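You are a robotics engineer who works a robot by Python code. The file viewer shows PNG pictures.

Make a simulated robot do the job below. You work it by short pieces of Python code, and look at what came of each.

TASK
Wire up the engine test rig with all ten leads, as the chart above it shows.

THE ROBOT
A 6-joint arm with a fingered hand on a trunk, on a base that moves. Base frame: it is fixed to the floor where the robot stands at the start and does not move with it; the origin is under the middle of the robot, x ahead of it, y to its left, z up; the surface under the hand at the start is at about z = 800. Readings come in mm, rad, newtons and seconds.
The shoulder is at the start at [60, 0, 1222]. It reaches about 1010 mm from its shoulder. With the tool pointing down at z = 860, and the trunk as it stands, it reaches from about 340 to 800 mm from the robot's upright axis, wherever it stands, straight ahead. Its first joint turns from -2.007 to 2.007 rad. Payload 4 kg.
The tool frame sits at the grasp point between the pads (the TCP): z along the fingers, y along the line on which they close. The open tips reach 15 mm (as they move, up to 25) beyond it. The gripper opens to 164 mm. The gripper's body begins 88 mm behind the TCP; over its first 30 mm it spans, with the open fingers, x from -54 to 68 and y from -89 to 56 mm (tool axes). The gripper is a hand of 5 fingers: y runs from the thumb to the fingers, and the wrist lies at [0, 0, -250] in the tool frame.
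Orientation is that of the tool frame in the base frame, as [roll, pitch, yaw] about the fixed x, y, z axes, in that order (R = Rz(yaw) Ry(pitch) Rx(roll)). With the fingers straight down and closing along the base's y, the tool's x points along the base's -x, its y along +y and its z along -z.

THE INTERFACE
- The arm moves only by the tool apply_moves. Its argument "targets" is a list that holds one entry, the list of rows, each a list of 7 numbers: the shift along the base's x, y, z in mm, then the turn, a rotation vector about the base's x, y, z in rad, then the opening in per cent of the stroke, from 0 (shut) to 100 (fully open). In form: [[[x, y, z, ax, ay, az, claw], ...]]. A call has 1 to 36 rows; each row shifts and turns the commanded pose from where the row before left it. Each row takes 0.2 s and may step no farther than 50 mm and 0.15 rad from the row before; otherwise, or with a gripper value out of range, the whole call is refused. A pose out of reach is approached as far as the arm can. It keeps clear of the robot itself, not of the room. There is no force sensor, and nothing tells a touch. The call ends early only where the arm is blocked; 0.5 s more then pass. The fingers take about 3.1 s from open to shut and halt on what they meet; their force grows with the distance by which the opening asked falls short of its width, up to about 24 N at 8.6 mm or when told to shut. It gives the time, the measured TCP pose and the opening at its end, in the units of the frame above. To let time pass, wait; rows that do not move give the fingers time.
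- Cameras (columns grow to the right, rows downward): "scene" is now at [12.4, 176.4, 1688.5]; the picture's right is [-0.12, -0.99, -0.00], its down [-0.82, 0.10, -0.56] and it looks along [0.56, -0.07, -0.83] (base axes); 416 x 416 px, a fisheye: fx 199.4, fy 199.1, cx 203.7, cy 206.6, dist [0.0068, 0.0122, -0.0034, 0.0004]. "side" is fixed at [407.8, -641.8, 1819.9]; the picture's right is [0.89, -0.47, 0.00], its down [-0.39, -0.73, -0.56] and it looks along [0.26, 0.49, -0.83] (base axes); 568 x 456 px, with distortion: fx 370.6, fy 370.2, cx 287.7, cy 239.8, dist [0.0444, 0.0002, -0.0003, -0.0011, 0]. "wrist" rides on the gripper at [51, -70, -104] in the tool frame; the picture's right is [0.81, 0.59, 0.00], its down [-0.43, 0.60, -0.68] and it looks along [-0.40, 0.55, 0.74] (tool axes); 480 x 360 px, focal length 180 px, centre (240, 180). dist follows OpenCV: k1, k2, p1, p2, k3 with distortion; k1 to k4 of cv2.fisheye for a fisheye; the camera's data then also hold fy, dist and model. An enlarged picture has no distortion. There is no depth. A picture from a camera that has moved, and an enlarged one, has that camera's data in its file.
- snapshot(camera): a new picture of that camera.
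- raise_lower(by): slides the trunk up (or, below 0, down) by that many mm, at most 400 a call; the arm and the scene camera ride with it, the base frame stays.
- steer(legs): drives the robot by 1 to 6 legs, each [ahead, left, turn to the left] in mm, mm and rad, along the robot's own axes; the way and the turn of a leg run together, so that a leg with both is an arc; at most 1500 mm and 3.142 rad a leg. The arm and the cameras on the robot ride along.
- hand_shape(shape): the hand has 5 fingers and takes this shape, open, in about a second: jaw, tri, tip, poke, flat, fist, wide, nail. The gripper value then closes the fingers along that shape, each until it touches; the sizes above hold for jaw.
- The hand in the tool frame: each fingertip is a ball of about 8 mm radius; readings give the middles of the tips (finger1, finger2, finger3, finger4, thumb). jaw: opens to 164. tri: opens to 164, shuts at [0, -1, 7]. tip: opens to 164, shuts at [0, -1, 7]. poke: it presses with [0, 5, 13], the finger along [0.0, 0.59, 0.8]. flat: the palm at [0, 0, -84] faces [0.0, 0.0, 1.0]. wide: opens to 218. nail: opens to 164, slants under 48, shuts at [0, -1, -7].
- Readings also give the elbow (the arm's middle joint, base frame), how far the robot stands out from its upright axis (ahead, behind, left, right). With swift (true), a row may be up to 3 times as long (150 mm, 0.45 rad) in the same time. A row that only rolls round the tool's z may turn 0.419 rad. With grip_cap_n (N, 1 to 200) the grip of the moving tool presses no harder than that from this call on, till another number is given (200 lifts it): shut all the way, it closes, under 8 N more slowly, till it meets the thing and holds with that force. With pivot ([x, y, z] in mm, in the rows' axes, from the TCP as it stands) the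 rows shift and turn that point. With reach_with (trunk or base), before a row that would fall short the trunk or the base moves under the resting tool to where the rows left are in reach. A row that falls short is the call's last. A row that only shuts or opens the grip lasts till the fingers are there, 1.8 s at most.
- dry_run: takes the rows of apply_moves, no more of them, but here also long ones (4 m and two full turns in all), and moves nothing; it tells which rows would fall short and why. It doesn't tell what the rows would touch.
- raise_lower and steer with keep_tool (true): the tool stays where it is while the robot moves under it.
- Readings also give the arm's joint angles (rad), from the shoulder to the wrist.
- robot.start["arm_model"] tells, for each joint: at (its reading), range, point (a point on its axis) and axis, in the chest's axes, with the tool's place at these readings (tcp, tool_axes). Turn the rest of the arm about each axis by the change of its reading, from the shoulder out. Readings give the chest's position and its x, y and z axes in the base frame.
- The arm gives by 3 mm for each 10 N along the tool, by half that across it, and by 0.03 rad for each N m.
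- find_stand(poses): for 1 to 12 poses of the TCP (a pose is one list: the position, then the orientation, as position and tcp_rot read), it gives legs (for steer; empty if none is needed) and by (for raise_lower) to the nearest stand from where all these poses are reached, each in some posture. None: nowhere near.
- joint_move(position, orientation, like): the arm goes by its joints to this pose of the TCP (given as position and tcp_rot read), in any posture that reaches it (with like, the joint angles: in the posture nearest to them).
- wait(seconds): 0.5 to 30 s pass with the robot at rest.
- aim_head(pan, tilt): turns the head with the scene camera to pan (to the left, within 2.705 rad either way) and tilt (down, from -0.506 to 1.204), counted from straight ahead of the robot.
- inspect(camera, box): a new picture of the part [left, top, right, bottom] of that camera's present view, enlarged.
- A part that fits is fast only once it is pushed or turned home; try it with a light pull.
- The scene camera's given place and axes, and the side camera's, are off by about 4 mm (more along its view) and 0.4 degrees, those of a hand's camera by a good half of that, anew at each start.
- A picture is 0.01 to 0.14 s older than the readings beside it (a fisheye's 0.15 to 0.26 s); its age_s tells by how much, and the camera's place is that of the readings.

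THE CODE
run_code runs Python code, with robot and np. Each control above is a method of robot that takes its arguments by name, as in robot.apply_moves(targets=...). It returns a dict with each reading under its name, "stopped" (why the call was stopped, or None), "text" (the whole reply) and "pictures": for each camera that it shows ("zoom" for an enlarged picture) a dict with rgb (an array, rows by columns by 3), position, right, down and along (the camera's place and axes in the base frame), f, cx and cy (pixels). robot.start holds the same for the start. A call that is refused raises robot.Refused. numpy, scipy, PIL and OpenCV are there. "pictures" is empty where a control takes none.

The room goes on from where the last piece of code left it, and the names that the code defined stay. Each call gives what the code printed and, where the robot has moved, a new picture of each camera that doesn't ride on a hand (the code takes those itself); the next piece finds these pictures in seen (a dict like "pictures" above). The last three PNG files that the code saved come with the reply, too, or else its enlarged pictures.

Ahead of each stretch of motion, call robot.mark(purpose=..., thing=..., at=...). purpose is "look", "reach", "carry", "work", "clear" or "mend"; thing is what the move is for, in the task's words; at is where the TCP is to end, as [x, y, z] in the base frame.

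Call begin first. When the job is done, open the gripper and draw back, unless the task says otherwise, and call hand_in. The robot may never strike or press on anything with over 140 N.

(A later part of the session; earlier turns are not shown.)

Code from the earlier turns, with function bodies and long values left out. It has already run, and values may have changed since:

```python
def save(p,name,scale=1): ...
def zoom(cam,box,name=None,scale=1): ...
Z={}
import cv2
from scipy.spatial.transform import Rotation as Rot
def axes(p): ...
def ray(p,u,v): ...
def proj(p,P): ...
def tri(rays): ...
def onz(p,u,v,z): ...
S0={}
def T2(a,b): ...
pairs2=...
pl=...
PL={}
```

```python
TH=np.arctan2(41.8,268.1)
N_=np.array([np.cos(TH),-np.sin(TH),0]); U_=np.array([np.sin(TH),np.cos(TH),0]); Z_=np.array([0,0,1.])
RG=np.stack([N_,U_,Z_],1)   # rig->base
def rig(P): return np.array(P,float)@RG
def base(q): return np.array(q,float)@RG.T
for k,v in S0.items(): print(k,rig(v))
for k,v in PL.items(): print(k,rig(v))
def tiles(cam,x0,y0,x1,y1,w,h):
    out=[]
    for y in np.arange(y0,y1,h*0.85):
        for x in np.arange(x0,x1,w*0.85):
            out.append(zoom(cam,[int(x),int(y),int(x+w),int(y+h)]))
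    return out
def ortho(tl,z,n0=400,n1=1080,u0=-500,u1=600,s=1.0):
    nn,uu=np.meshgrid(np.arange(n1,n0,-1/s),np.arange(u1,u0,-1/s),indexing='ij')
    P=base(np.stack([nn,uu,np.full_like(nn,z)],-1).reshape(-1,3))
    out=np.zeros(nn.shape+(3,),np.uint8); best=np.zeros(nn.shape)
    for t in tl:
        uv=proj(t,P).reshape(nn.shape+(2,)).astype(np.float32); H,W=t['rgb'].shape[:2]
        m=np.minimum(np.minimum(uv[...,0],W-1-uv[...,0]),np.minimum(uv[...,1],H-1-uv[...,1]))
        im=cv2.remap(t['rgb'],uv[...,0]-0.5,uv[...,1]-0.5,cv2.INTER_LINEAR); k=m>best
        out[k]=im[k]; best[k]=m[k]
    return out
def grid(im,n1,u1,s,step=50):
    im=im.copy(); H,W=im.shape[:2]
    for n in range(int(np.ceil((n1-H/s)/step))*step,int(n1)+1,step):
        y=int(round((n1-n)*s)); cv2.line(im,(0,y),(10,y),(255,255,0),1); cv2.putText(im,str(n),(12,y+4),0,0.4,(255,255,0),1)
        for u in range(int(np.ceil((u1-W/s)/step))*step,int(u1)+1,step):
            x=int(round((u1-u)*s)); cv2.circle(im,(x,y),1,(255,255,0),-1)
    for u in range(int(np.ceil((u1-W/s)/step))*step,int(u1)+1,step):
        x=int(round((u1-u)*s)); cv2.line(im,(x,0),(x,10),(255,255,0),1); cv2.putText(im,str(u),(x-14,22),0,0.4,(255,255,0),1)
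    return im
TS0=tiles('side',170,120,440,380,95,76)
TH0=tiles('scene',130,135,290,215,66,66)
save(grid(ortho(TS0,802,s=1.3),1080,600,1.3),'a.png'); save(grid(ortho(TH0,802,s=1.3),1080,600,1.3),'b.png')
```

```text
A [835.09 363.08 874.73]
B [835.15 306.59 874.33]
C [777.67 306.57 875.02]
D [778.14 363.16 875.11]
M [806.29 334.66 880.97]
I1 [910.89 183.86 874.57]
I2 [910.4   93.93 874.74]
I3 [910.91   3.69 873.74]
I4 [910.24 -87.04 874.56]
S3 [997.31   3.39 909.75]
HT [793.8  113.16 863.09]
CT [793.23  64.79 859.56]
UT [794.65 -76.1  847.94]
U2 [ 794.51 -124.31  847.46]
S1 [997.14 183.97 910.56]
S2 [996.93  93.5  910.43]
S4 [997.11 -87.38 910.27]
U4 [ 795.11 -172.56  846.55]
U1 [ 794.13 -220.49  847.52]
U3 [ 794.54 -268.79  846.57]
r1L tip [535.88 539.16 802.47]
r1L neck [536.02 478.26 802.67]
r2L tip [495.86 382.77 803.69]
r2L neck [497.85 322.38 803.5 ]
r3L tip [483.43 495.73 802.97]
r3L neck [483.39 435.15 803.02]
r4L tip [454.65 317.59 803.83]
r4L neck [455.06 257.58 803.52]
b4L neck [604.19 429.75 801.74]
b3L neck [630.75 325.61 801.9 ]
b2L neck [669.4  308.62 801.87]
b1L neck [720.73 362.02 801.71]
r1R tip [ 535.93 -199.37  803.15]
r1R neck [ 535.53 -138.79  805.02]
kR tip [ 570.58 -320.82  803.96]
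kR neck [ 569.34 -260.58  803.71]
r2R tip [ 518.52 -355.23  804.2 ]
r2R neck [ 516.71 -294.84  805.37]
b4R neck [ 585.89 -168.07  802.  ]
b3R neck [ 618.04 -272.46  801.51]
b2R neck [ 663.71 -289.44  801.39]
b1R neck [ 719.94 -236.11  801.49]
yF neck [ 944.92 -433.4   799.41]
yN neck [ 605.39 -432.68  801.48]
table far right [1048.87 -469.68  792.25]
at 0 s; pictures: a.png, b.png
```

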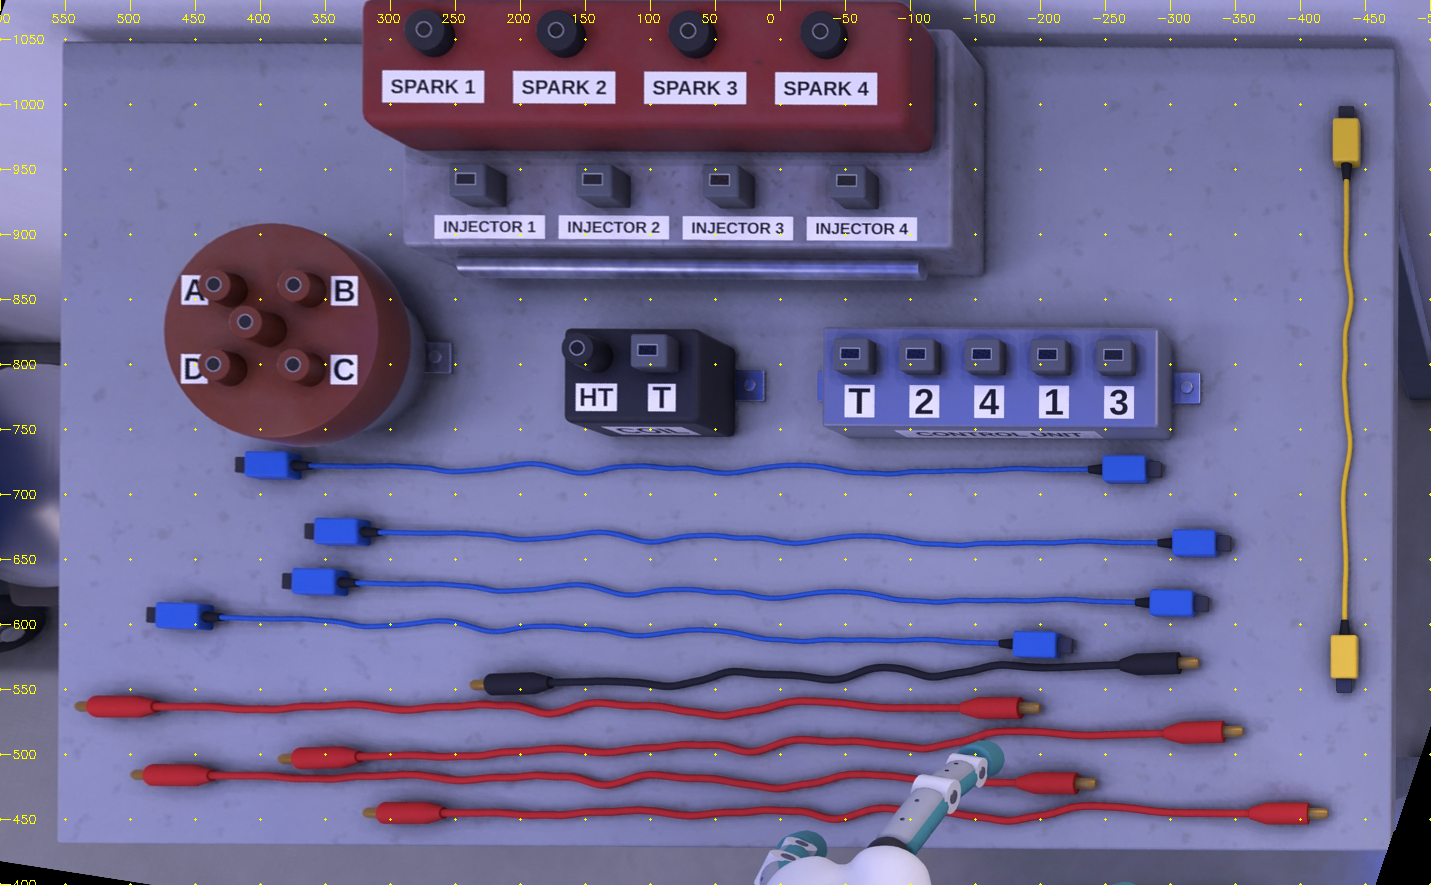

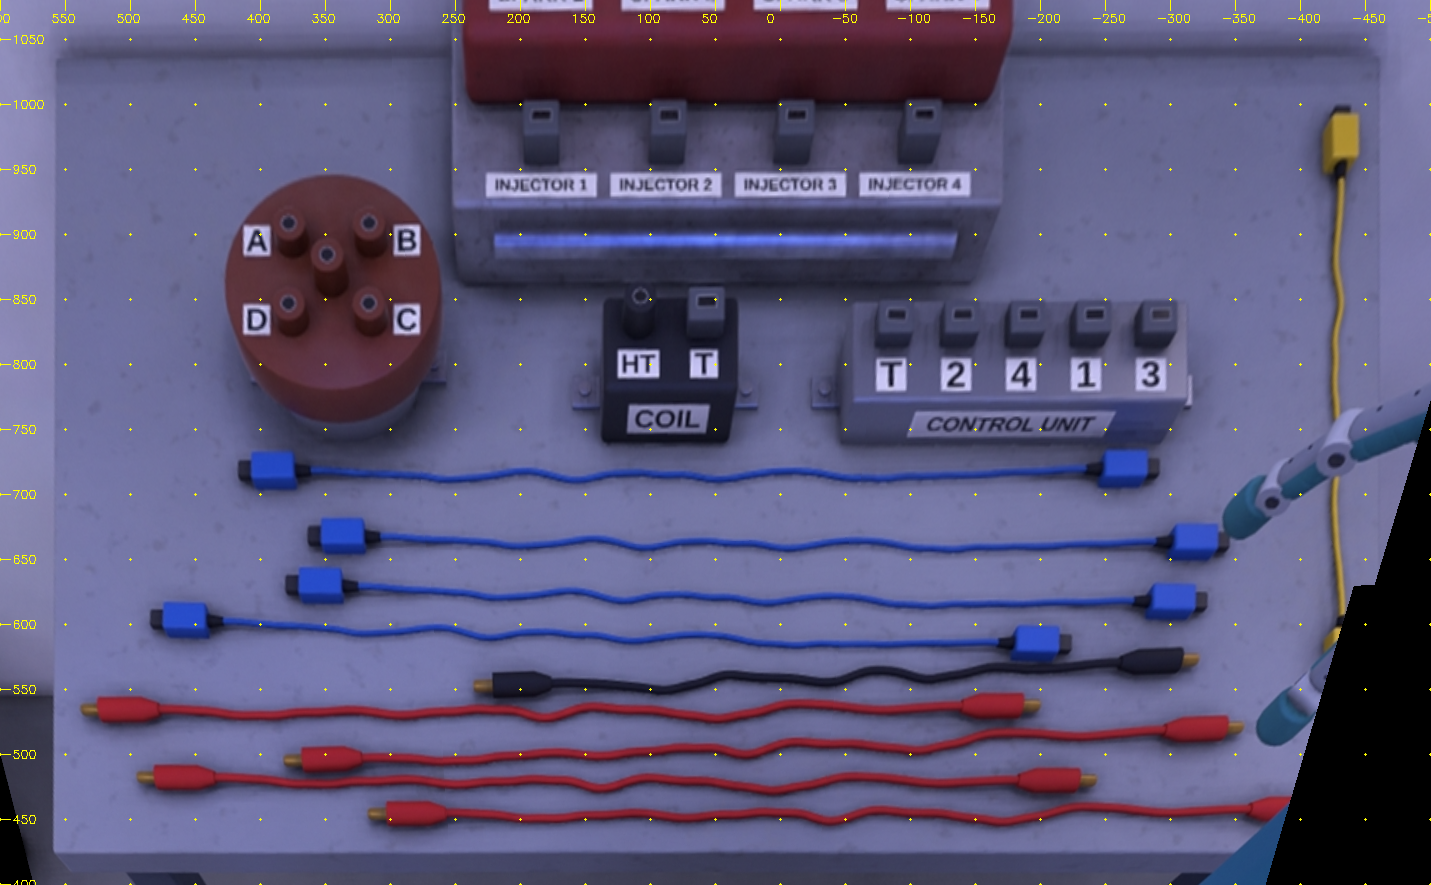

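```python
def patch(tl,c,z,half=40,s=6,step=10):
    im=ortho(tl,z,c[0]-half,c[0]+half,c[1]-half,c[1]+half,s)
    return grid(im,c[0]+half,c[1]+half,s,step)
ims=[patch(TS0,(580,-430),808),patch(TS0,(460,-390),803),patch(TS0,(660,-320),808),patch(TS0,(790,-270),847),patch(TS0,(910,-90),874.5),patch(TS0,(1000,-90),910)]
save(np.vstack([np.hstack(ims[:3]),np.hstack(ims[3:])]),'a.png')
ims=[patch(TH0,(720,390),808),patch(TH0,(540,-170),803),patch(TH0,(720,-260),808),patch(TS0,(790,90),860),patch(TS0,(800,330),875),patch(TH0,(800,330),875)]
save(np.vstack([np.hstack(ims[:3]),np.hstack(ims[3:])]),'b.png')
```

```text
at 0 s; pictures: a.png, b.png
```

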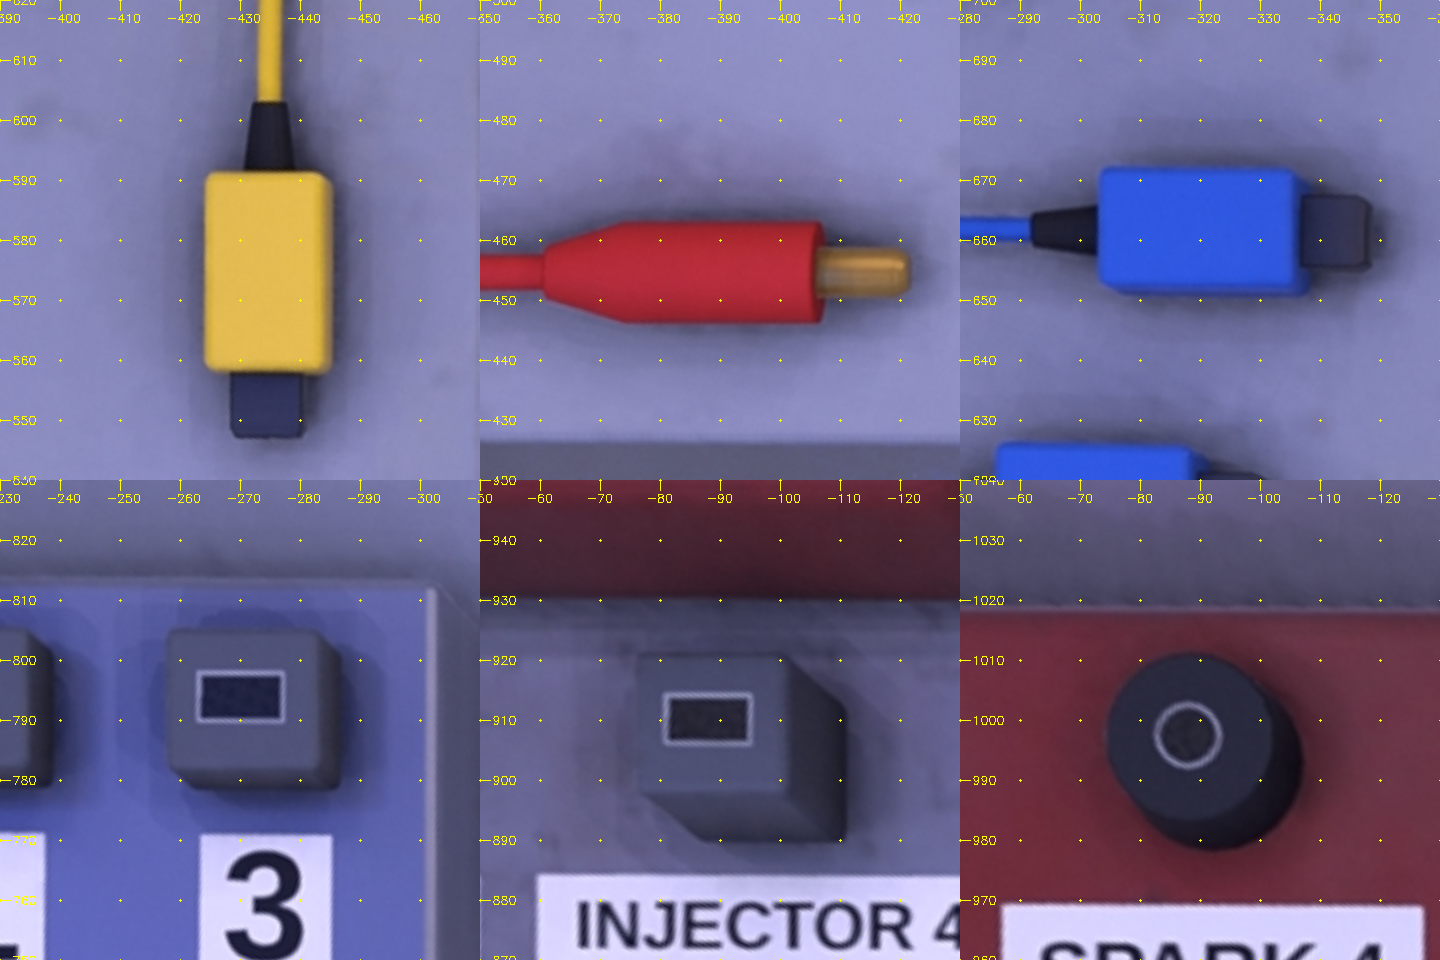

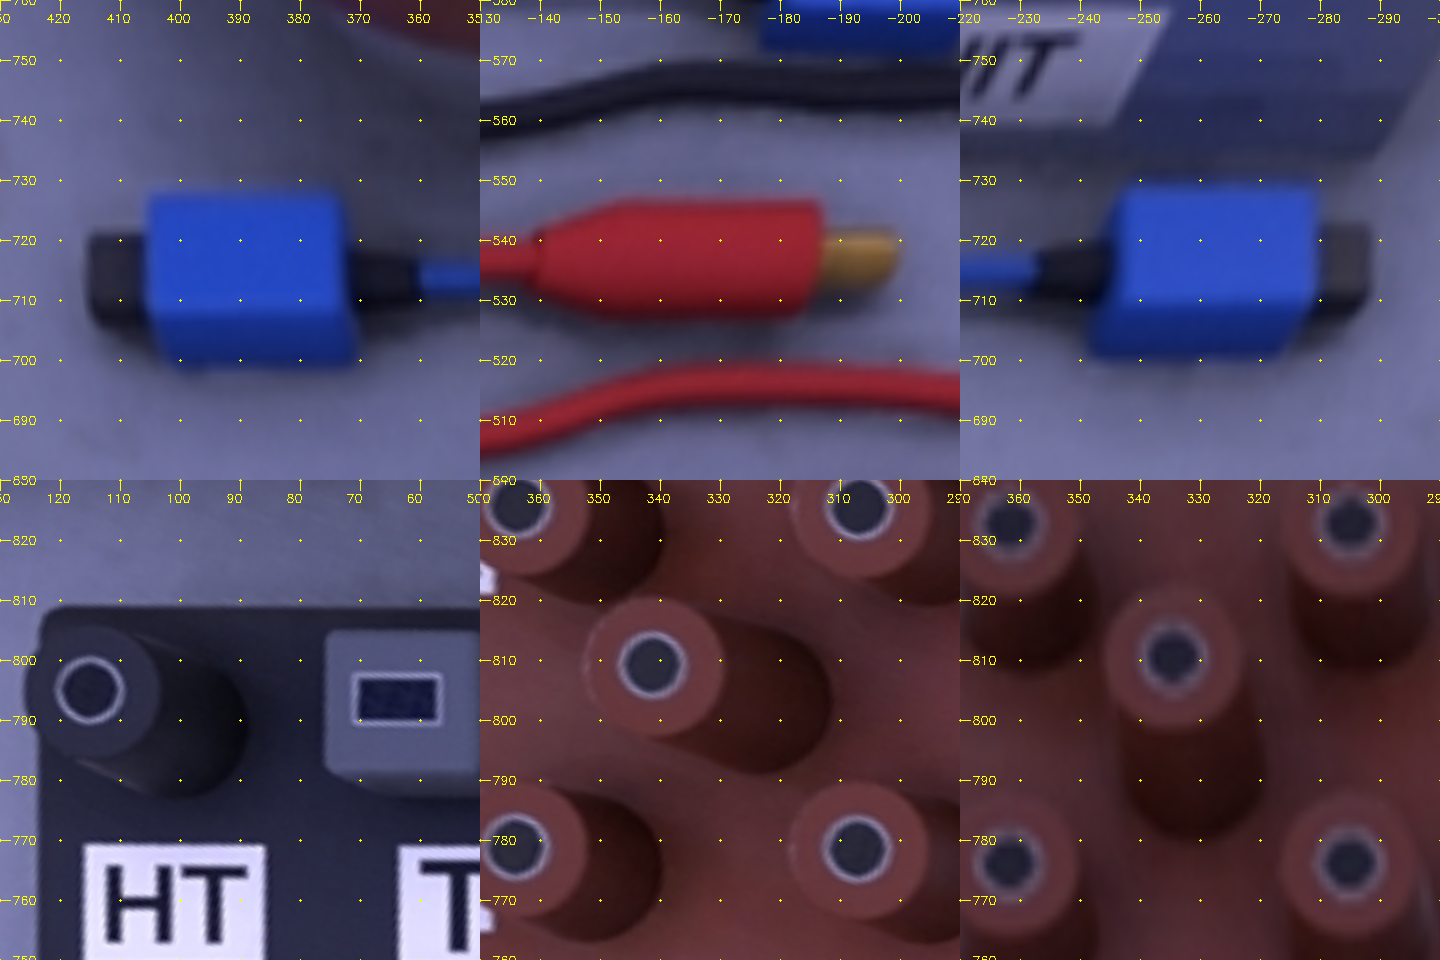

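```python
Z['f1']=zoom('side',[160,275,255,385],'a.png',1.8)
Z['f2']=zoom('scene',[280,170,345,230],'b.png',2)
Z['f3']=zoom('wrist',[190,200,290,310],'c.png',2)
```

```text
at 0 s; pictures: a.png, b.png, c.png
```

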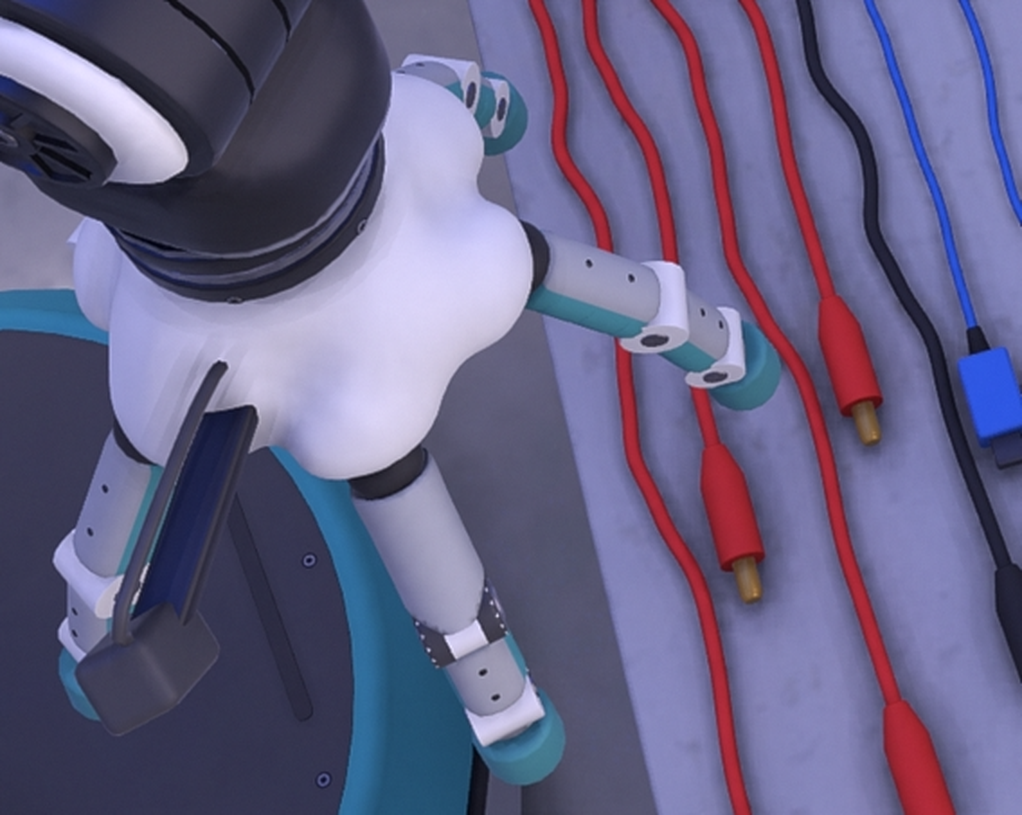

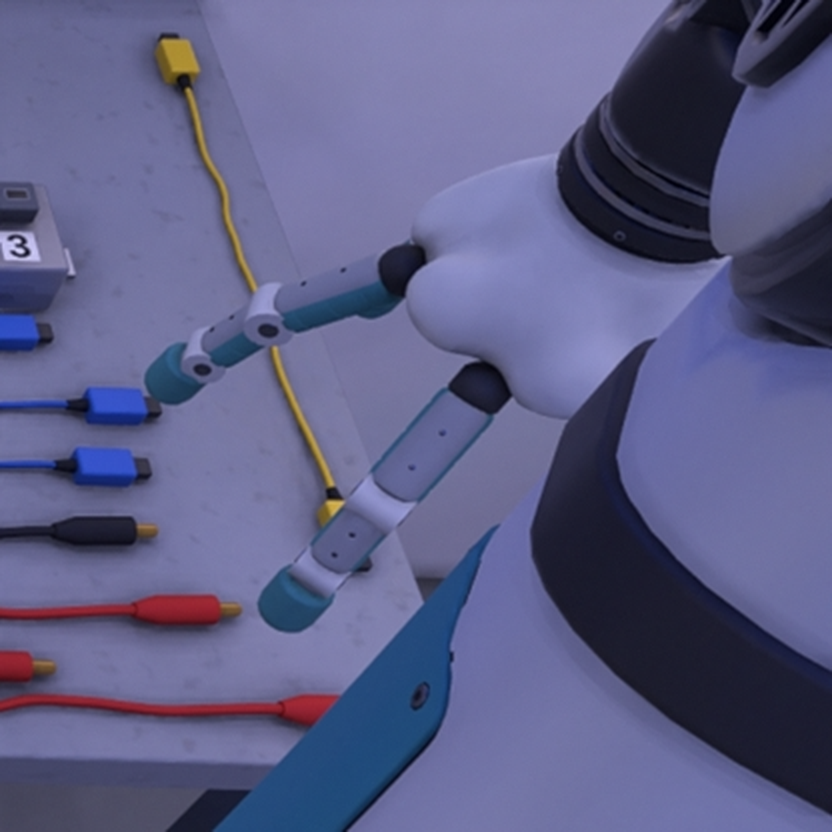

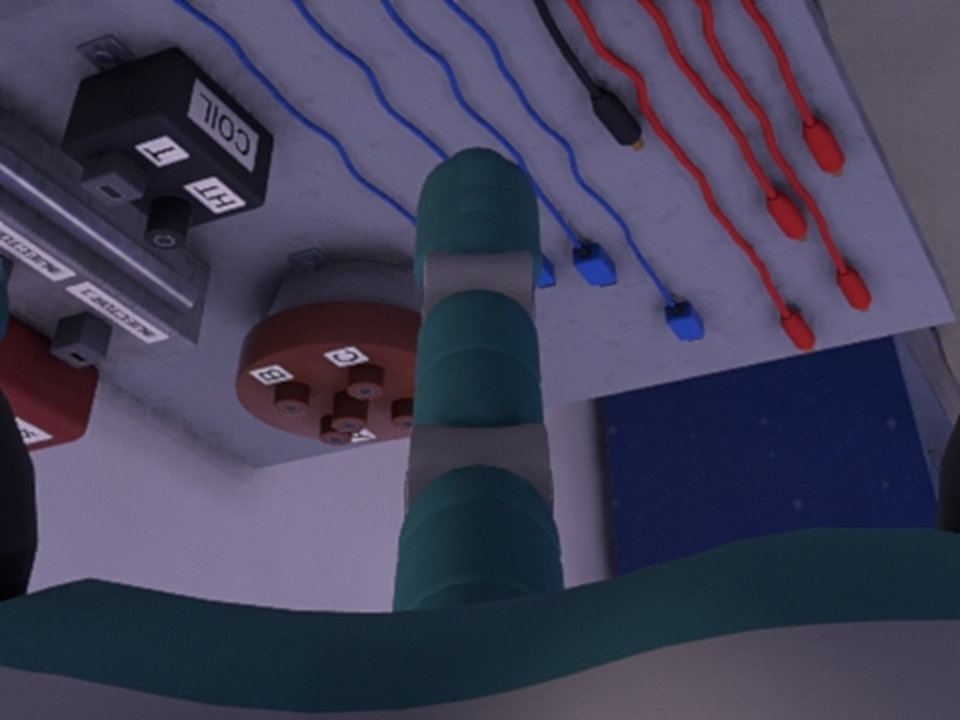

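```python
st=robot.start
def Rof(rpy): return Rot.from_euler('xyz',rpy).as_matrix()
R0=Rof(st['tcp_rot']); P0=np.array(st['position'])
def finger_view(pic,ang,P,R,off=0,s=5,rr=(-20,130),zz=(-150,30)):
    e=np.array([np.cos(ang),np.sin(ang),0]); t=np.array([-np.sin(ang),np.cos(ang),0])
    z,r=np.meshgrid(np.arange(zz[0],zz[1],1/s),np.arange(rr[0],rr[1],1/s),indexing='ij')
    Q=r[...,None]*e+z[...,None]*Z_+off*t
    uv=proj(pic,(Q.reshape(-1,3)@R.T+P)).reshape(z.shape+(2,)).astype(np.float32)
    im=cv2.remap(pic['rgb'],uv[...,0]-.5,uv[...,1]-.5,cv2.INTER_LINEAR)
    for a in range(rr[0],rr[1],10):
        cv2.putText(im,str(a),(int((a-rr[0])*s)-8,12),0,0.35,(255,255,0),1)
        for b in range(zz[0],zz[1],10): cv2.circle(im,(int((a-rr[0])*s),int((b-zz[0])*s)),1,(255,255,0),-1)
    for b in range(zz[0],zz[1],10): cv2.putText(im,str(b),(0,int((b-zz[0])*s)+4),0,0.35,(255,255,0),1)
    return im
Z['f4']=zoom('wrist',[0,0,240,330]); Z['f5']=zoom('wrist',[260,0,480,330])
a=finger_view(Z['f1'],np.radians(198),P0,R0,off=9); b=finger_view(Z['f2'],np.radians(126),P0,R0,off=-9)
c=finger_view(Z['f5'],np.radians(-18),P0,R0,off=-9)
save(np.hstack([a,b]),'a.png'); save(c,'b.png')
am=st['arm_model']
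def fk(q,chest=np.array([1.3,-0.3,1223.3]),CR=np.eye(3),allp=False):
    R=np.eye(3); t=np.zeros(3); pts=[]
    for i in range(7):
        ax=np.array(am['axis'][i]); p=np.array(am['point'][i]); pts.append(chest+CR@(R@p+t))
        if np.linalg.norm(ax)<0.5: continue
        Ri=Rot.from_rotvec(ax/np.linalg.norm(ax)*(q[i]-am['at'][i])).as_matrix()
        t=t+R@(p-Ri@p); R=R@Ri
    P=chest+CR@(R@np.array(am['tcp'])+t); RR=CR@R@np.array(am['tool_axes']).T
    return (P,RR,pts) if allp else (P,RR)
print(fk(st['joint angles']))
```

```text
(array([ 362.09, -324.53, 1109.5 ]), array([[-1.,  0., -0.],
       [ 0.,  1.,  0.],
       [ 0.,  0., -1.]]))
at 0 s; pictures: a.png, b.png
```

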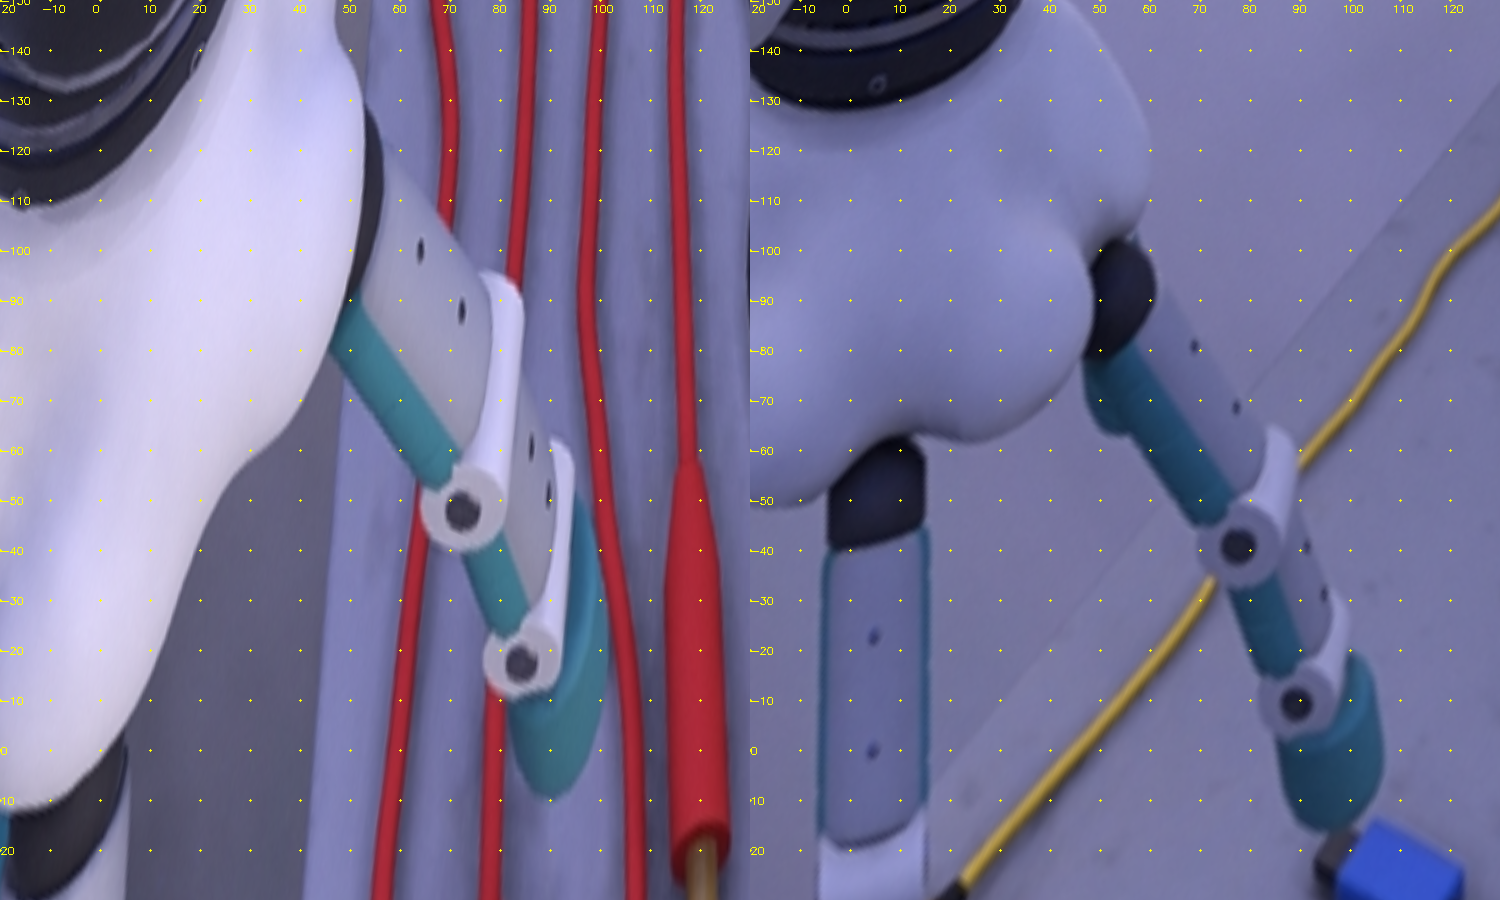

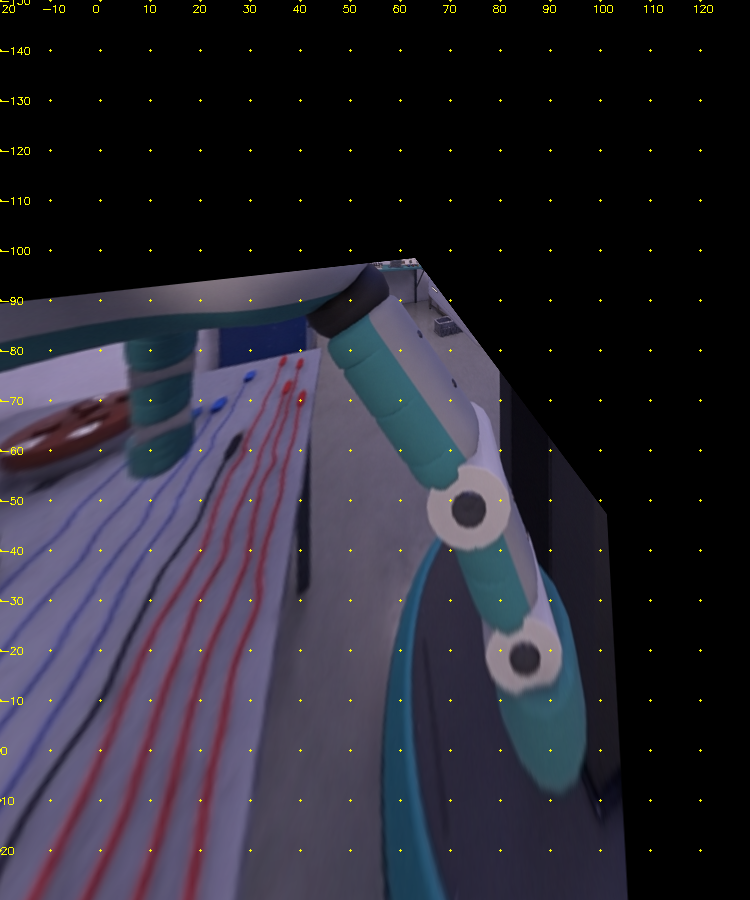

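```python
LO=np.array([r[0] for r in am['range']]); HI=np.array([r[1] for r in am['range']]); IDX=[0,1,3,4,5,6]
_ax=[np.array(a)/max(np.linalg.norm(a),1e-9) for a in am['axis']]; _pt=[np.array(p) for p in am['point']]
def rodr(k,t):
    K=np.array([[0,-k[2],k[1]],[k[2],0,-k[0]],[-k[1],k[0],0]]); return np.eye(3)+np.sin(t)*K+(1-np.cos(t))*K@K
def fkj(q):
    R=np.eye(3); t=np.zeros(3); A=[];Pp=[]
    for i in IDX:
        A.append(R@_ax[i]); Pp.append(R@_pt[i]+t)
        Ri=rodr(_ax[i],q[i]-am['at'][i]); t=t+R@(_pt[i]-Ri@_pt[i]); R=R@Ri
    P=R@np.array(am['tcp'])+t; RR=R@np.array(am['tool_axes']).T
    J=np.array([np.r_[np.cross(a,P-p),a*300] for a,p in zip(A,Pp)]).T
    return P,RR,J,Pp
def ik(P,R,q0,chest,head=0,it=40):
    C=rodr(Z_,head); Pl=C.T@(P-chest); Rl=C.T@R; q=np.array(q0,float)
    for _ in range(it):
        p,r,J,_p=fkj(q); e=np.r_[Pl-p,Rot.from_matrix(Rl@r.T).as_rotvec()*300]
        if np.linalg.norm(e)<0.05: break
        dq=J.T@np.linalg.solve(J@J.T+25*np.eye(6),e); dq*=min(1,0.4/max(abs(dq).max(),1e-9)); q[IDX]+=dq
    return q,np.linalg.norm(e)
def Rgrasp(a0,al):
    al=np.radians(al); z=np.cos(al)*a0-np.sin(al)*Z_; y=-np.sin(al)*a0-np.cos(al)*Z_; return np.stack([np.cross(y,z),y,z],1)
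def Rins(h,al):
    al=np.radians(al); z=-np.cos(al)*Z_-np.sin(al)*h; y=np.sin(al)*Z_-np.cos(al)*h; return np.stack([np.cross(y,z),y,z],1)
PIN=np.array([0,26,7.])
poses={}
for nm,(n,u,s) in dict(b2R=(662,-310,-1),b2L=(669,327,1),r4R=(455,-380,-1),r4L=(455,275,1),r1L=(536,495,1),r1R=(536,-155,-1),kL=(553,195,1),r3R=(477,-200,-1)).items():
    R=Rgrasp(s*U_,50); poses[nm]=(base([n,u,803])-R@PIN,R)
for k in ['S1','S4','I1','I3','I4','U3','UT','CT','A','C']:
    for al in (50,25):
        R=Rins(-N_,al); poses[k+str(al)]=(S0[k]+[0,0,27]-R@PIN,R)
for n,u,h in [(130,30,1223),(130,30,1050),(130,30,950),(90,30,1000)]:
    ch=base([n,u,h]); print('stand',n,u,h)
    for k,(P,R) in poses.items():
        s=0 if k[0] in 'SIUCA' else (1 if k[-1]=='L' else -1)
        q,e=ik(P,R,[0,0.5,0,1.5,-1.0*s,0.9,0],ch,-TH)
        print('  ',k,np.round(q[IDX],2),round(e,1),'LIM' if ((q<LO-1e-6)|(q>HI+1e-6)).any() else '')
```

```text
stand 130 30 1223
   b2R [ 0.39  1.02  1.73 -1.46  0.64 -0.63] 0.0 
   b2L [-0.31  1.01  1.76  1.41  0.67  0.6 ] 0.0 
   r4R [ 0.78  0.89  2.16 -2.27  0.64 -0.11] 0.0 
   r4L [-0.36  0.87  2.4   2.05  0.75 -0.17] 0.0 
   r1L [-0.74  0.97  1.87  1.95  0.53  0.45] 0.0 
   r1R [ 0.11  0.88  2.23 -1.64  0.69 -0.05] 0.0 
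   kL [-0.05  0.88  2.19  1.54  0.7   0.11] 0.0 
   r3R [ 0.29  0.87  2.36 -1.95  0.72  0.12] 0.0 
   S150 [-0.25  1.04  1.4  -2.25  0.25  2.43] 0.0 
   S125 [-0.22  1.11  1.04 -0.17  0.58  0.35] 0.0 
   S450 [ 0.2   1.03  1.44  2.46  0.24 -2.6 ] 0.0 
   S425 [ 0.17  1.08  1.09  0.14  0.55 -0.28] 0.0 
   I150 [-0.29  0.97  1.7  -2.59  0.44  2.83] 0.0 
   I125 [-0.26  0.95  1.46 -0.34  0.33  0.55] 0.0 
   I350 [ 0.05  0.94  1.78 -0.09 -0.45  0.05] 0.0 
   I325 [ 0.04  0.91  1.54  0.08  0.26 -0.11] 0.0 
   I450 [ 0.23  0.96  1.74 -0.41 -0.45  0.23] 0.0 
   I425 [ 0.2   0.93  1.5   0.29  0.3  -0.45] 0.0 
   U350 [ 0.65  0.99  1.8   2.21  0.62 -2.77] 0.0 
   U325 [ 0.56  0.91  1.64  0.83  0.31 -1.32] 0.0 
   UT50 [ 0.26  0.9   2.08 -0.31 -0.71  0.07] 0.0 
   UT25 [ 0.22  0.79  1.91  1.41  0.09 -1.61] 0.0 
   CT50 [-0.09  0.86  2.13  0.1  -0.72 -0.02] 0.0 
   CT25 [-0.07  0.74  1.96 -1.47  0.03  1.54] 0.0 
   A50 [-0.66  1.    1.65 -2.02  0.54  2.54] 0.0 
   A25 [-0.58  0.95  1.45 -0.58  0.43  1.07] 0.0 
   C50 [-0.64  0.88  1.93 -2.26  0.63  2.81] 0.0 
   C25 [-0.54  0.8   1.76 -0.85  0.3   1.33] 0.0 
stand 130 30 1050
   b2R [ 0.39  0.62  1.88 -1.15  0.71 -1.03] 0.0 
   b2L [-0.31  0.6   1.9   1.12  0.75  0.98] 0.0 
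   r4R [ 0.78  0.38  2.32 -1.74  0.48 -0.72] 0.0 
   r4L [-0.36  0.22  2.59  1.51  0.65  0.53] 0.0 LIM
   r1L [-0.74  0.54  2.01  1.45  0.5   1.02] 0.0 
   r1R [ 0.11  0.33  2.4  -1.21  0.75 -0.62] 0.0 
   kL [-0.05  0.36  2.35  1.15  0.78  0.64] 0.0 
   r3R [ 0.29  0.25  2.54 -1.42  0.67 -0.56] 0.0 
   S150 [-0.25  0.73  1.47 -1.15  0.21  1.3 ] 0.0 
   S125 [-0.22  0.88  1.   -0.13  0.84  0.29] 0.0 
   S450 [ 0.2   0.71  1.51  1.16  0.16 -1.28] 0.0 
   S425 [ 0.17  0.85  1.05  0.1   0.81 -0.23] 0.0 
   I150 [-0.29  0.6   1.81 -2.04  0.25  2.24] 0.0 
   I125 [-0.25  0.66  1.48 -0.19  0.59  0.39] 0.0 
   I350 [ 0.05  0.55  1.89 -0.23 -0.18  0.19] 0.0 
   I325 [ 0.04  0.61  1.56  0.04  0.54 -0.07] 0.0 
   I450 [ 0.23  0.58  1.84  2.24  0.22 -2.4 ] 0.0 
   I425 [ 0.2   0.63  1.51  0.15  0.57 -0.31] 0.0 
   U350 [ 0.65  0.58  1.94  1.82  0.5  -2.31] 0.0 
   U325 [ 0.56  0.58  1.69  0.45  0.54 -0.91] 0.0 
   UT50 [ 0.27  0.42  2.23  2.61  0.41 -2.82] 0.0 
   UT25 [ 0.22  0.41  1.96  0.27  0.36 -0.45] 0.0 
   CT50 [-0.09  0.36  2.27  0.19 -0.37 -0.12] 0.0 
   CT25 [-0.07  0.36  2.   -0.09  0.35  0.15] 0.0 
   A50 [-0.66  0.63  1.75 -1.56  0.49  2.02] 0.0 
   A25 [-0.57  0.67  1.46 -0.38  0.68  0.83] 0.0 
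   C50 [-0.64  0.47  2.04 -1.81  0.49  2.28] 0.0 
   C25 [-0.54  0.47  1.78 -0.43  0.55  0.87] 0.0 
stand 130 30 950
   b2R [ 0.39  0.43  1.86 -0.96  0.81 -1.28] 0.0 
   b2L [-0.31  0.41  1.89  0.95  0.85  1.22] 0.0 
   r4R [ 0.78  0.12  2.31 -1.23  0.5  -1.3 ] 0.0 
   r4L [-0.36 -0.11  2.57  1.1   0.74  1.06] 0.0 LIM
   r1L [-0.74  0.34  2.    1.09  0.56  1.43] 0.0 
   r1R [ 0.11  0.06  2.39 -0.97  0.89 -0.97] 0.0 
   kL [-0.05  0.09  2.34  0.94  0.92  0.95] 0.0 
   r3R [ 0.29 -0.07  2.53 -1.06  0.78 -1.03] 0.0 
   S150 [-0.25  0.6   1.41 -0.62  0.33  0.76] 0.0 
   S125 [-0.22  0.83  0.83 -0.11  1.05  0.26] 0.0 
   S450 [ 0.2   0.58  1.45  0.54  0.29 -0.65] 0.0 
   S425 [ 0.17  0.8   0.89  0.09  1.02 -0.2 ] 0.0 
   I150 [-0.29  0.43  1.78 -1.21  0.24  1.39] 0.0 
   I125 [-0.25  0.55  1.38 -0.15  0.79  0.34] 0.0 
   I350 [ 0.05  0.38  1.86  0.83  0.05 -0.87] 0.0 
   I325 [ 0.04  0.5   1.47  0.03  0.74 -0.06] 0.0 
   I450 [ 0.23  0.41  1.81  1.22  0.18 -1.36] 0.0 
   I425 [ 0.2   0.52  1.42  0.12  0.77 -0.26] 0.0 
   U350 [ 0.65  0.38  1.93  1.44  0.49 -1.87] 0.0 
   U325 [ 0.56  0.44  1.63  0.34  0.73 -0.78] 0.0 
   UT50 [ 0.27  0.18  2.21  2.05  0.23 -2.24] 0.0 
   UT25 [ 0.22  0.25  1.9   0.17  0.58 -0.34] 0.0 
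   CT50 [-0.09  0.13  2.25  0.58 -0.12 -0.52] 0.0 
   CT25 [-0.07  0.2   1.92 -0.06  0.58  0.11] 0.0 
   A50 [-0.66  0.46  1.72 -1.21  0.52  1.62] 0.0 
   A25 [-0.57  0.56  1.37 -0.31  0.86  0.73] 0.0 
   C50 [-0.64  0.27  2.   -1.37  0.48  1.79] 0.0 
   C25 [-0.54  0.34  1.69 -0.32  0.75  0.74] 0.0 
stand 90 30 1000
   b2R [ 0.36  0.6   1.74 -0.99  0.8  -1.21] 0.0 
   b2L [-0.28  0.58  1.77  0.98  0.84  1.16] 0.0 
   r4R [ 0.71  0.3   2.23 -1.38  0.52 -1.06] 0.0 
   r4L [-0.31  0.13  2.48  1.23  0.71  0.84] 0.0 
   r1L [-0.69  0.5   1.91  1.18  0.57  1.28] 0.0 
   r1R [ 0.1   0.27  2.28 -1.04  0.83 -0.85] 0.0 
   kL [-0.05  0.3   2.23  1.    0.87  0.85] 0.0 
   r3R [ 0.25  0.16  2.43 -1.18  0.74 -0.84] 0.0 
   S150 [-0.24  0.77  1.26 -0.63  0.31  0.76] 0.0 
   S125 [-0.21  1.06  0.56 -0.1   1.1   0.24] 0.0 
   S450 [ 0.18  0.75  1.3   0.55  0.27 -0.66] 0.0 
   S425 [ 0.16  1.01  0.65  0.08  1.05 -0.19] 0.0 
   I150 [-0.27  0.6   1.65 -1.39  0.21  1.57] 0.0 
   I125 [-0.24  0.71  1.25 -0.15  0.76  0.32] 0.0 
   I350 [ 0.05  0.55  1.73 -1.21 -0.04  1.18] 0.0 
   I325 [ 0.04  0.66  1.34  0.03  0.7  -0.06] 0.0 
   I450 [ 0.21  0.57  1.69  1.48  0.16 -1.61] 0.0 
   I425 [ 0.18  0.69  1.3   0.12  0.73 -0.25] 0.0 
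   U350 [ 0.61  0.54  1.83  1.58  0.45 -2.  ] 0.0 
   U325 [ 0.53  0.59  1.53  0.35  0.67 -0.76] 0.0 
   UT50 [ 0.24  0.37  2.1   2.37  0.27 -2.55] 0.0 
   UT25 [ 0.2   0.41  1.8   0.18  0.51 -0.34] 0.0 
   CT50 [-0.08  0.32  2.14  0.31 -0.2  -0.25] 0.0 
   CT25 [-0.07  0.37  1.83 -0.06  0.51  0.11] 0.0 
   A50 [-0.61  0.62  1.62 -1.31  0.47  1.7 ] 0.0 
   A25 [-0.54  0.7   1.26 -0.3   0.82  0.71] 0.0 
   C50 [-0.59  0.43  1.92 -1.55  0.44  1.95] 0.0 
   C25 [-0.51  0.49  1.61 -0.33  0.68  0.73] 0.0
at 0 s; pictures: none, as the robot has not moved
```

```python
from scipy.spatial.transform import Slerp, RotationSpline
from scipy.interpolate import PchipInterpolator
class S: pass
G=S(); G.log=[]
def upd(r,rebase=False):
    G.r=r; G.P=np.array(r['position'],float); G.R=Rof(r['tcp_rot']); G.q=np.array(r['joint angles']); G.tips=np.array(r['fingertips']); G.w=r['gripper_width']
    G.chest=np.array(r['chest position']); ca=np.array(r['chest axes']); G.head=np.arctan2(ca[0][1],ca[0][0])
    if rebase: G.cP=G.P.copy(); G.cR=G.R.copy()
    G.log.append((r['t'],G.P,G.R,G.cP.copy(),G.cR.copy(),G.tips,G.q))
def show():
    print('t',G.r['t'],'stopped',G.r['stopped'],'| tcp rig',rig(G.P),'meas-cmd',rig(G.P-G.cP),'rot',np.round(Rot.from_matrix(G.R@G.cR.T).as_rotvec()@RG*1000,1),'w',G.w,'q',G.q[IDX])
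    print('   tips',G.tips.tolist())
def rows_for(wps,vmax=40,wmax=0.12,pt=PIN,ease=True,omax=12):
    """wps: list of (point pos in base, R, opening mm); smooth path of the tool point pt"""
    Ps=[G.cP+G.cR@pt]+[np.array(w[0],float) for w in wps]; Rs=[G.cR]+[w[1] for w in wps]; Os=[G.open]+[w[2] for w in wps]
    seg=[max(np.linalg.norm(Ps[i+1]-Ps[i])/vmax,Rot.from_matrix(Rs[i+1]@Rs[i].T).magnitude()/wmax,abs(Os[i+1]-Os[i])/omax,1e-3) for i in range(len(wps))]
    s=np.r_[0,np.cumsum(seg)]; L=s[-1]
    fp=PchipInterpolator(s,np.array(Ps)) if len(wps)>1 else (lambda t:Ps[0]+(Ps[1]-Ps[0])*t/L)
    fr=Slerp(s,Rot.from_matrix(np.array(Rs)))
    n=int(np.ceil(L+(1.5 if ease and L>1.5 else 0)-1e-6)); n=max(n,1)
    while True:
        w=np.ones(n)
        if ease and n>=3: w[0]=.45; w[-1]=.35
        if ease and n>=6: w[1]=.85; w[-2]=.7
        ts=np.clip(np.cumsum(w)/w.sum()*L,0,L); rows=[]; P,R=G.cP,G.cR; ps=[]
        for t in ts:
            Rn=fr(t).as_matrix(); Pn=fp(t)-Rn@pt
            rows.append([*(Pn-P),*Rot.from_matrix(Rn@R.T).as_rotvec(),float(np.clip(np.interp(t,s,Os)/1.64,0,100))]); P,R=Pn,Rn; ps.append((Pn,Rn))
        a=np.array(rows)
        if np.linalg.norm(a[:,:3],axis=1).max()<49.5 and np.linalg.norm(a[:,3:6],axis=1).max()<0.148: return rows,ps
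        n+=1
def check(ps,verbose=True):
    q=G.q.copy(); qs=[]
    for P,R in ps:
        q,e=ik(P,R,q,G.chest,G.head); qs.append(q[IDX].copy())
        if e>1 or (q<LO-1e-6).any() or (q>HI+1e-6).any(): print('  PROBLEM',q[IDX],e)
    qs=np.array(qs); d=np.abs(np.diff(np.vstack([G.q[IDX],qs]),axis=0)).max()
    if verbose: print('  rows',len(ps),'q end',qs[-1],'min|J6|',np.abs(qs[:,4]).min().round(2),'max step',d.round(2))
    return qs
def go(wps,cap=None,dry=False,**k):
    rows,ps=rows_for(wps,**k); check(ps)
    if dry: return ps
    for i in range(0,len(rows),36):
        kw={} if cap is None else {'grip_cap_n':cap}
        r=robot.apply_moves(targets=[[list(map(float,x)) for x in rows[i:i+36]]],**kw)
        G.cP,G.cR=ps[min(i+35,len(ps)-1)]; G.open=rows[min(i+35,len(ps)-1)][6]*1.64; upd(r)
        if r['stopped']: print('STOPPED',r['text']); break
    show(); return r
def mark(p,t,pt_pos,R,pt=PIN): robot.mark(purpose=p,thing=t,at=[float(x) for x in np.array(pt_pos)-R@pt])
G.open=164; upd(st,True)
Rg=Rgrasp(-U_,50); hov=base([662,-285,850])
mark('reach','blue lead, right plug',hov,Rg)
r=robot.steer(legs=[[113,0,0]]); upd(r,True); print(r['text'])
r=robot.raise_lower(by=-190); upd(r,True); show(); print(G.chest)
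go([(hov,Rg,66)],dry=True)
```

```text
t: 1.7
position: [476.8, -324.4, 1107.1]
tcp_rot: [3.141, -0.001, 3.139]
gripper_width: 164.1
shape: jaw
fingertips: [[85.5, -28.3, 7.4], [52.9, 73.6, 7.1], [-53.7, 73.0, 6.9], [-84.5, -27.4, 7.0], [-0.7, -90.1, 6.7]]
joint angles: [0.82, 0.157, 0.0, 2.042, 0.0, 0.942, -2.391]
elbow: [237.4, -68.7, 1562.7]
trunk travel left (down, up): [-750.0, 240.0]
robot x, y, heading: [114.9, 3.8, -0.002]
stands out: [460.0, 313.0, 308.0, 424.0]
chest position: [115.3, 0.4, 1220.6]
chest axes: [[1.0, -0.0013, -0.001], [0.0013, 1.0, 0.0002], [0.001, -0.0002, 1.0]]
head pan, tilt: [-0.124, 0.974]
t 4.6 stopped None | tcp rig [ 521.38 -248.35  917.8 ] meas-cmd [0. 0. 0.] rot [0. 0. 0.] w 164.1 q [ 0.82  0.16  2.05  0.    0.94 -2.39]
   tips [[85.5, -28.3, 7.4], [52.9, 73.6, 7.1], [-53.7, 73.0, 6.9], [-84.5, -27.4, 7.0], [-0.7, -90.1, 6.7]]
[ 114.8   -0.7 1034.1]
  rows 10 q end [ 0.48  0.51  1.85 -1.    0.81 -1.17] min|J6| 0.73 max step 0.17
at 5 s; pictures: scene, side
```

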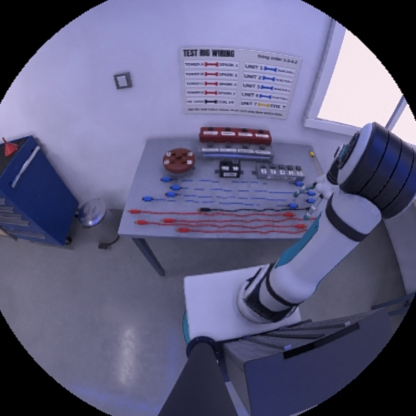

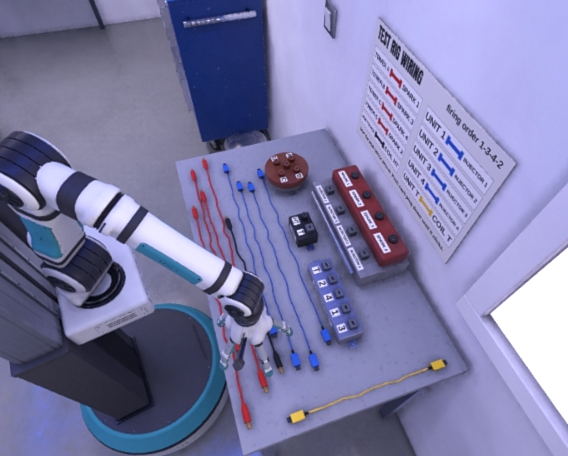

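```python
V={}
def snap(cam): return robot.snapshot(camera=cam)['pictures'][cam]
def wtiles(name):
    full=snap('wrist'); V[name]=dict(P=G.P.copy(),R=G.R.copy(),cP=G.cP.copy(),cR=G.cR.copy(),full=full,tiles=tiles('wrist',0,0,400,300,120,90),tips=G.tips.copy()); return full
w=wtiles('v1'); save(w,'a.png',2)
TH1=tiles('scene',125,120,300,215,66,66)
go([(hov,Rg,66)],omax=10)
w=wtiles('v2'); save(w,'b.png',2)
def zat(cam,P,half,name=None,scale=1.6):
    p=snap(cam); c=proj(p,P); H,W=p['rgb'].shape[:2]; hw=half*W/H
    x0=int(np.clip(c[0]-hw,0,W-2*hw)); y0=int(np.clip(c[1]-half,0,H-2*half))
    return zoom(cam,[x0,y0,int(x0+2*hw),int(y0+2*half)],name,scale)
Z['g1']=zat('side',G.P+G.R@[0,0,-40],55,'c.png')
```

```text
rows 12 q end [ 0.48  0.51  1.85 -1.    0.81 -1.17] min|J6| 0.73 max step 0.13
t 8.1 stopped None | tcp rig [ 661.45 -298.97  873.5 ] meas-cmd [-0.55  1.45  1.43] rot [-0.5  0.  -3.9] w 65.7 q [ 0.48  0.5   1.86 -1.    0.81 -1.16]
   tips [[38.9, -12.8, 7.0], [23.8, 32.8, 7.5], [-23.8, 32.4, 6.7], [-39.1, -12.5, 6.8], [0.4, -40.7, 7.5]]
at 8 s; pictures: scene, side, a.png, b.png, c.png
```

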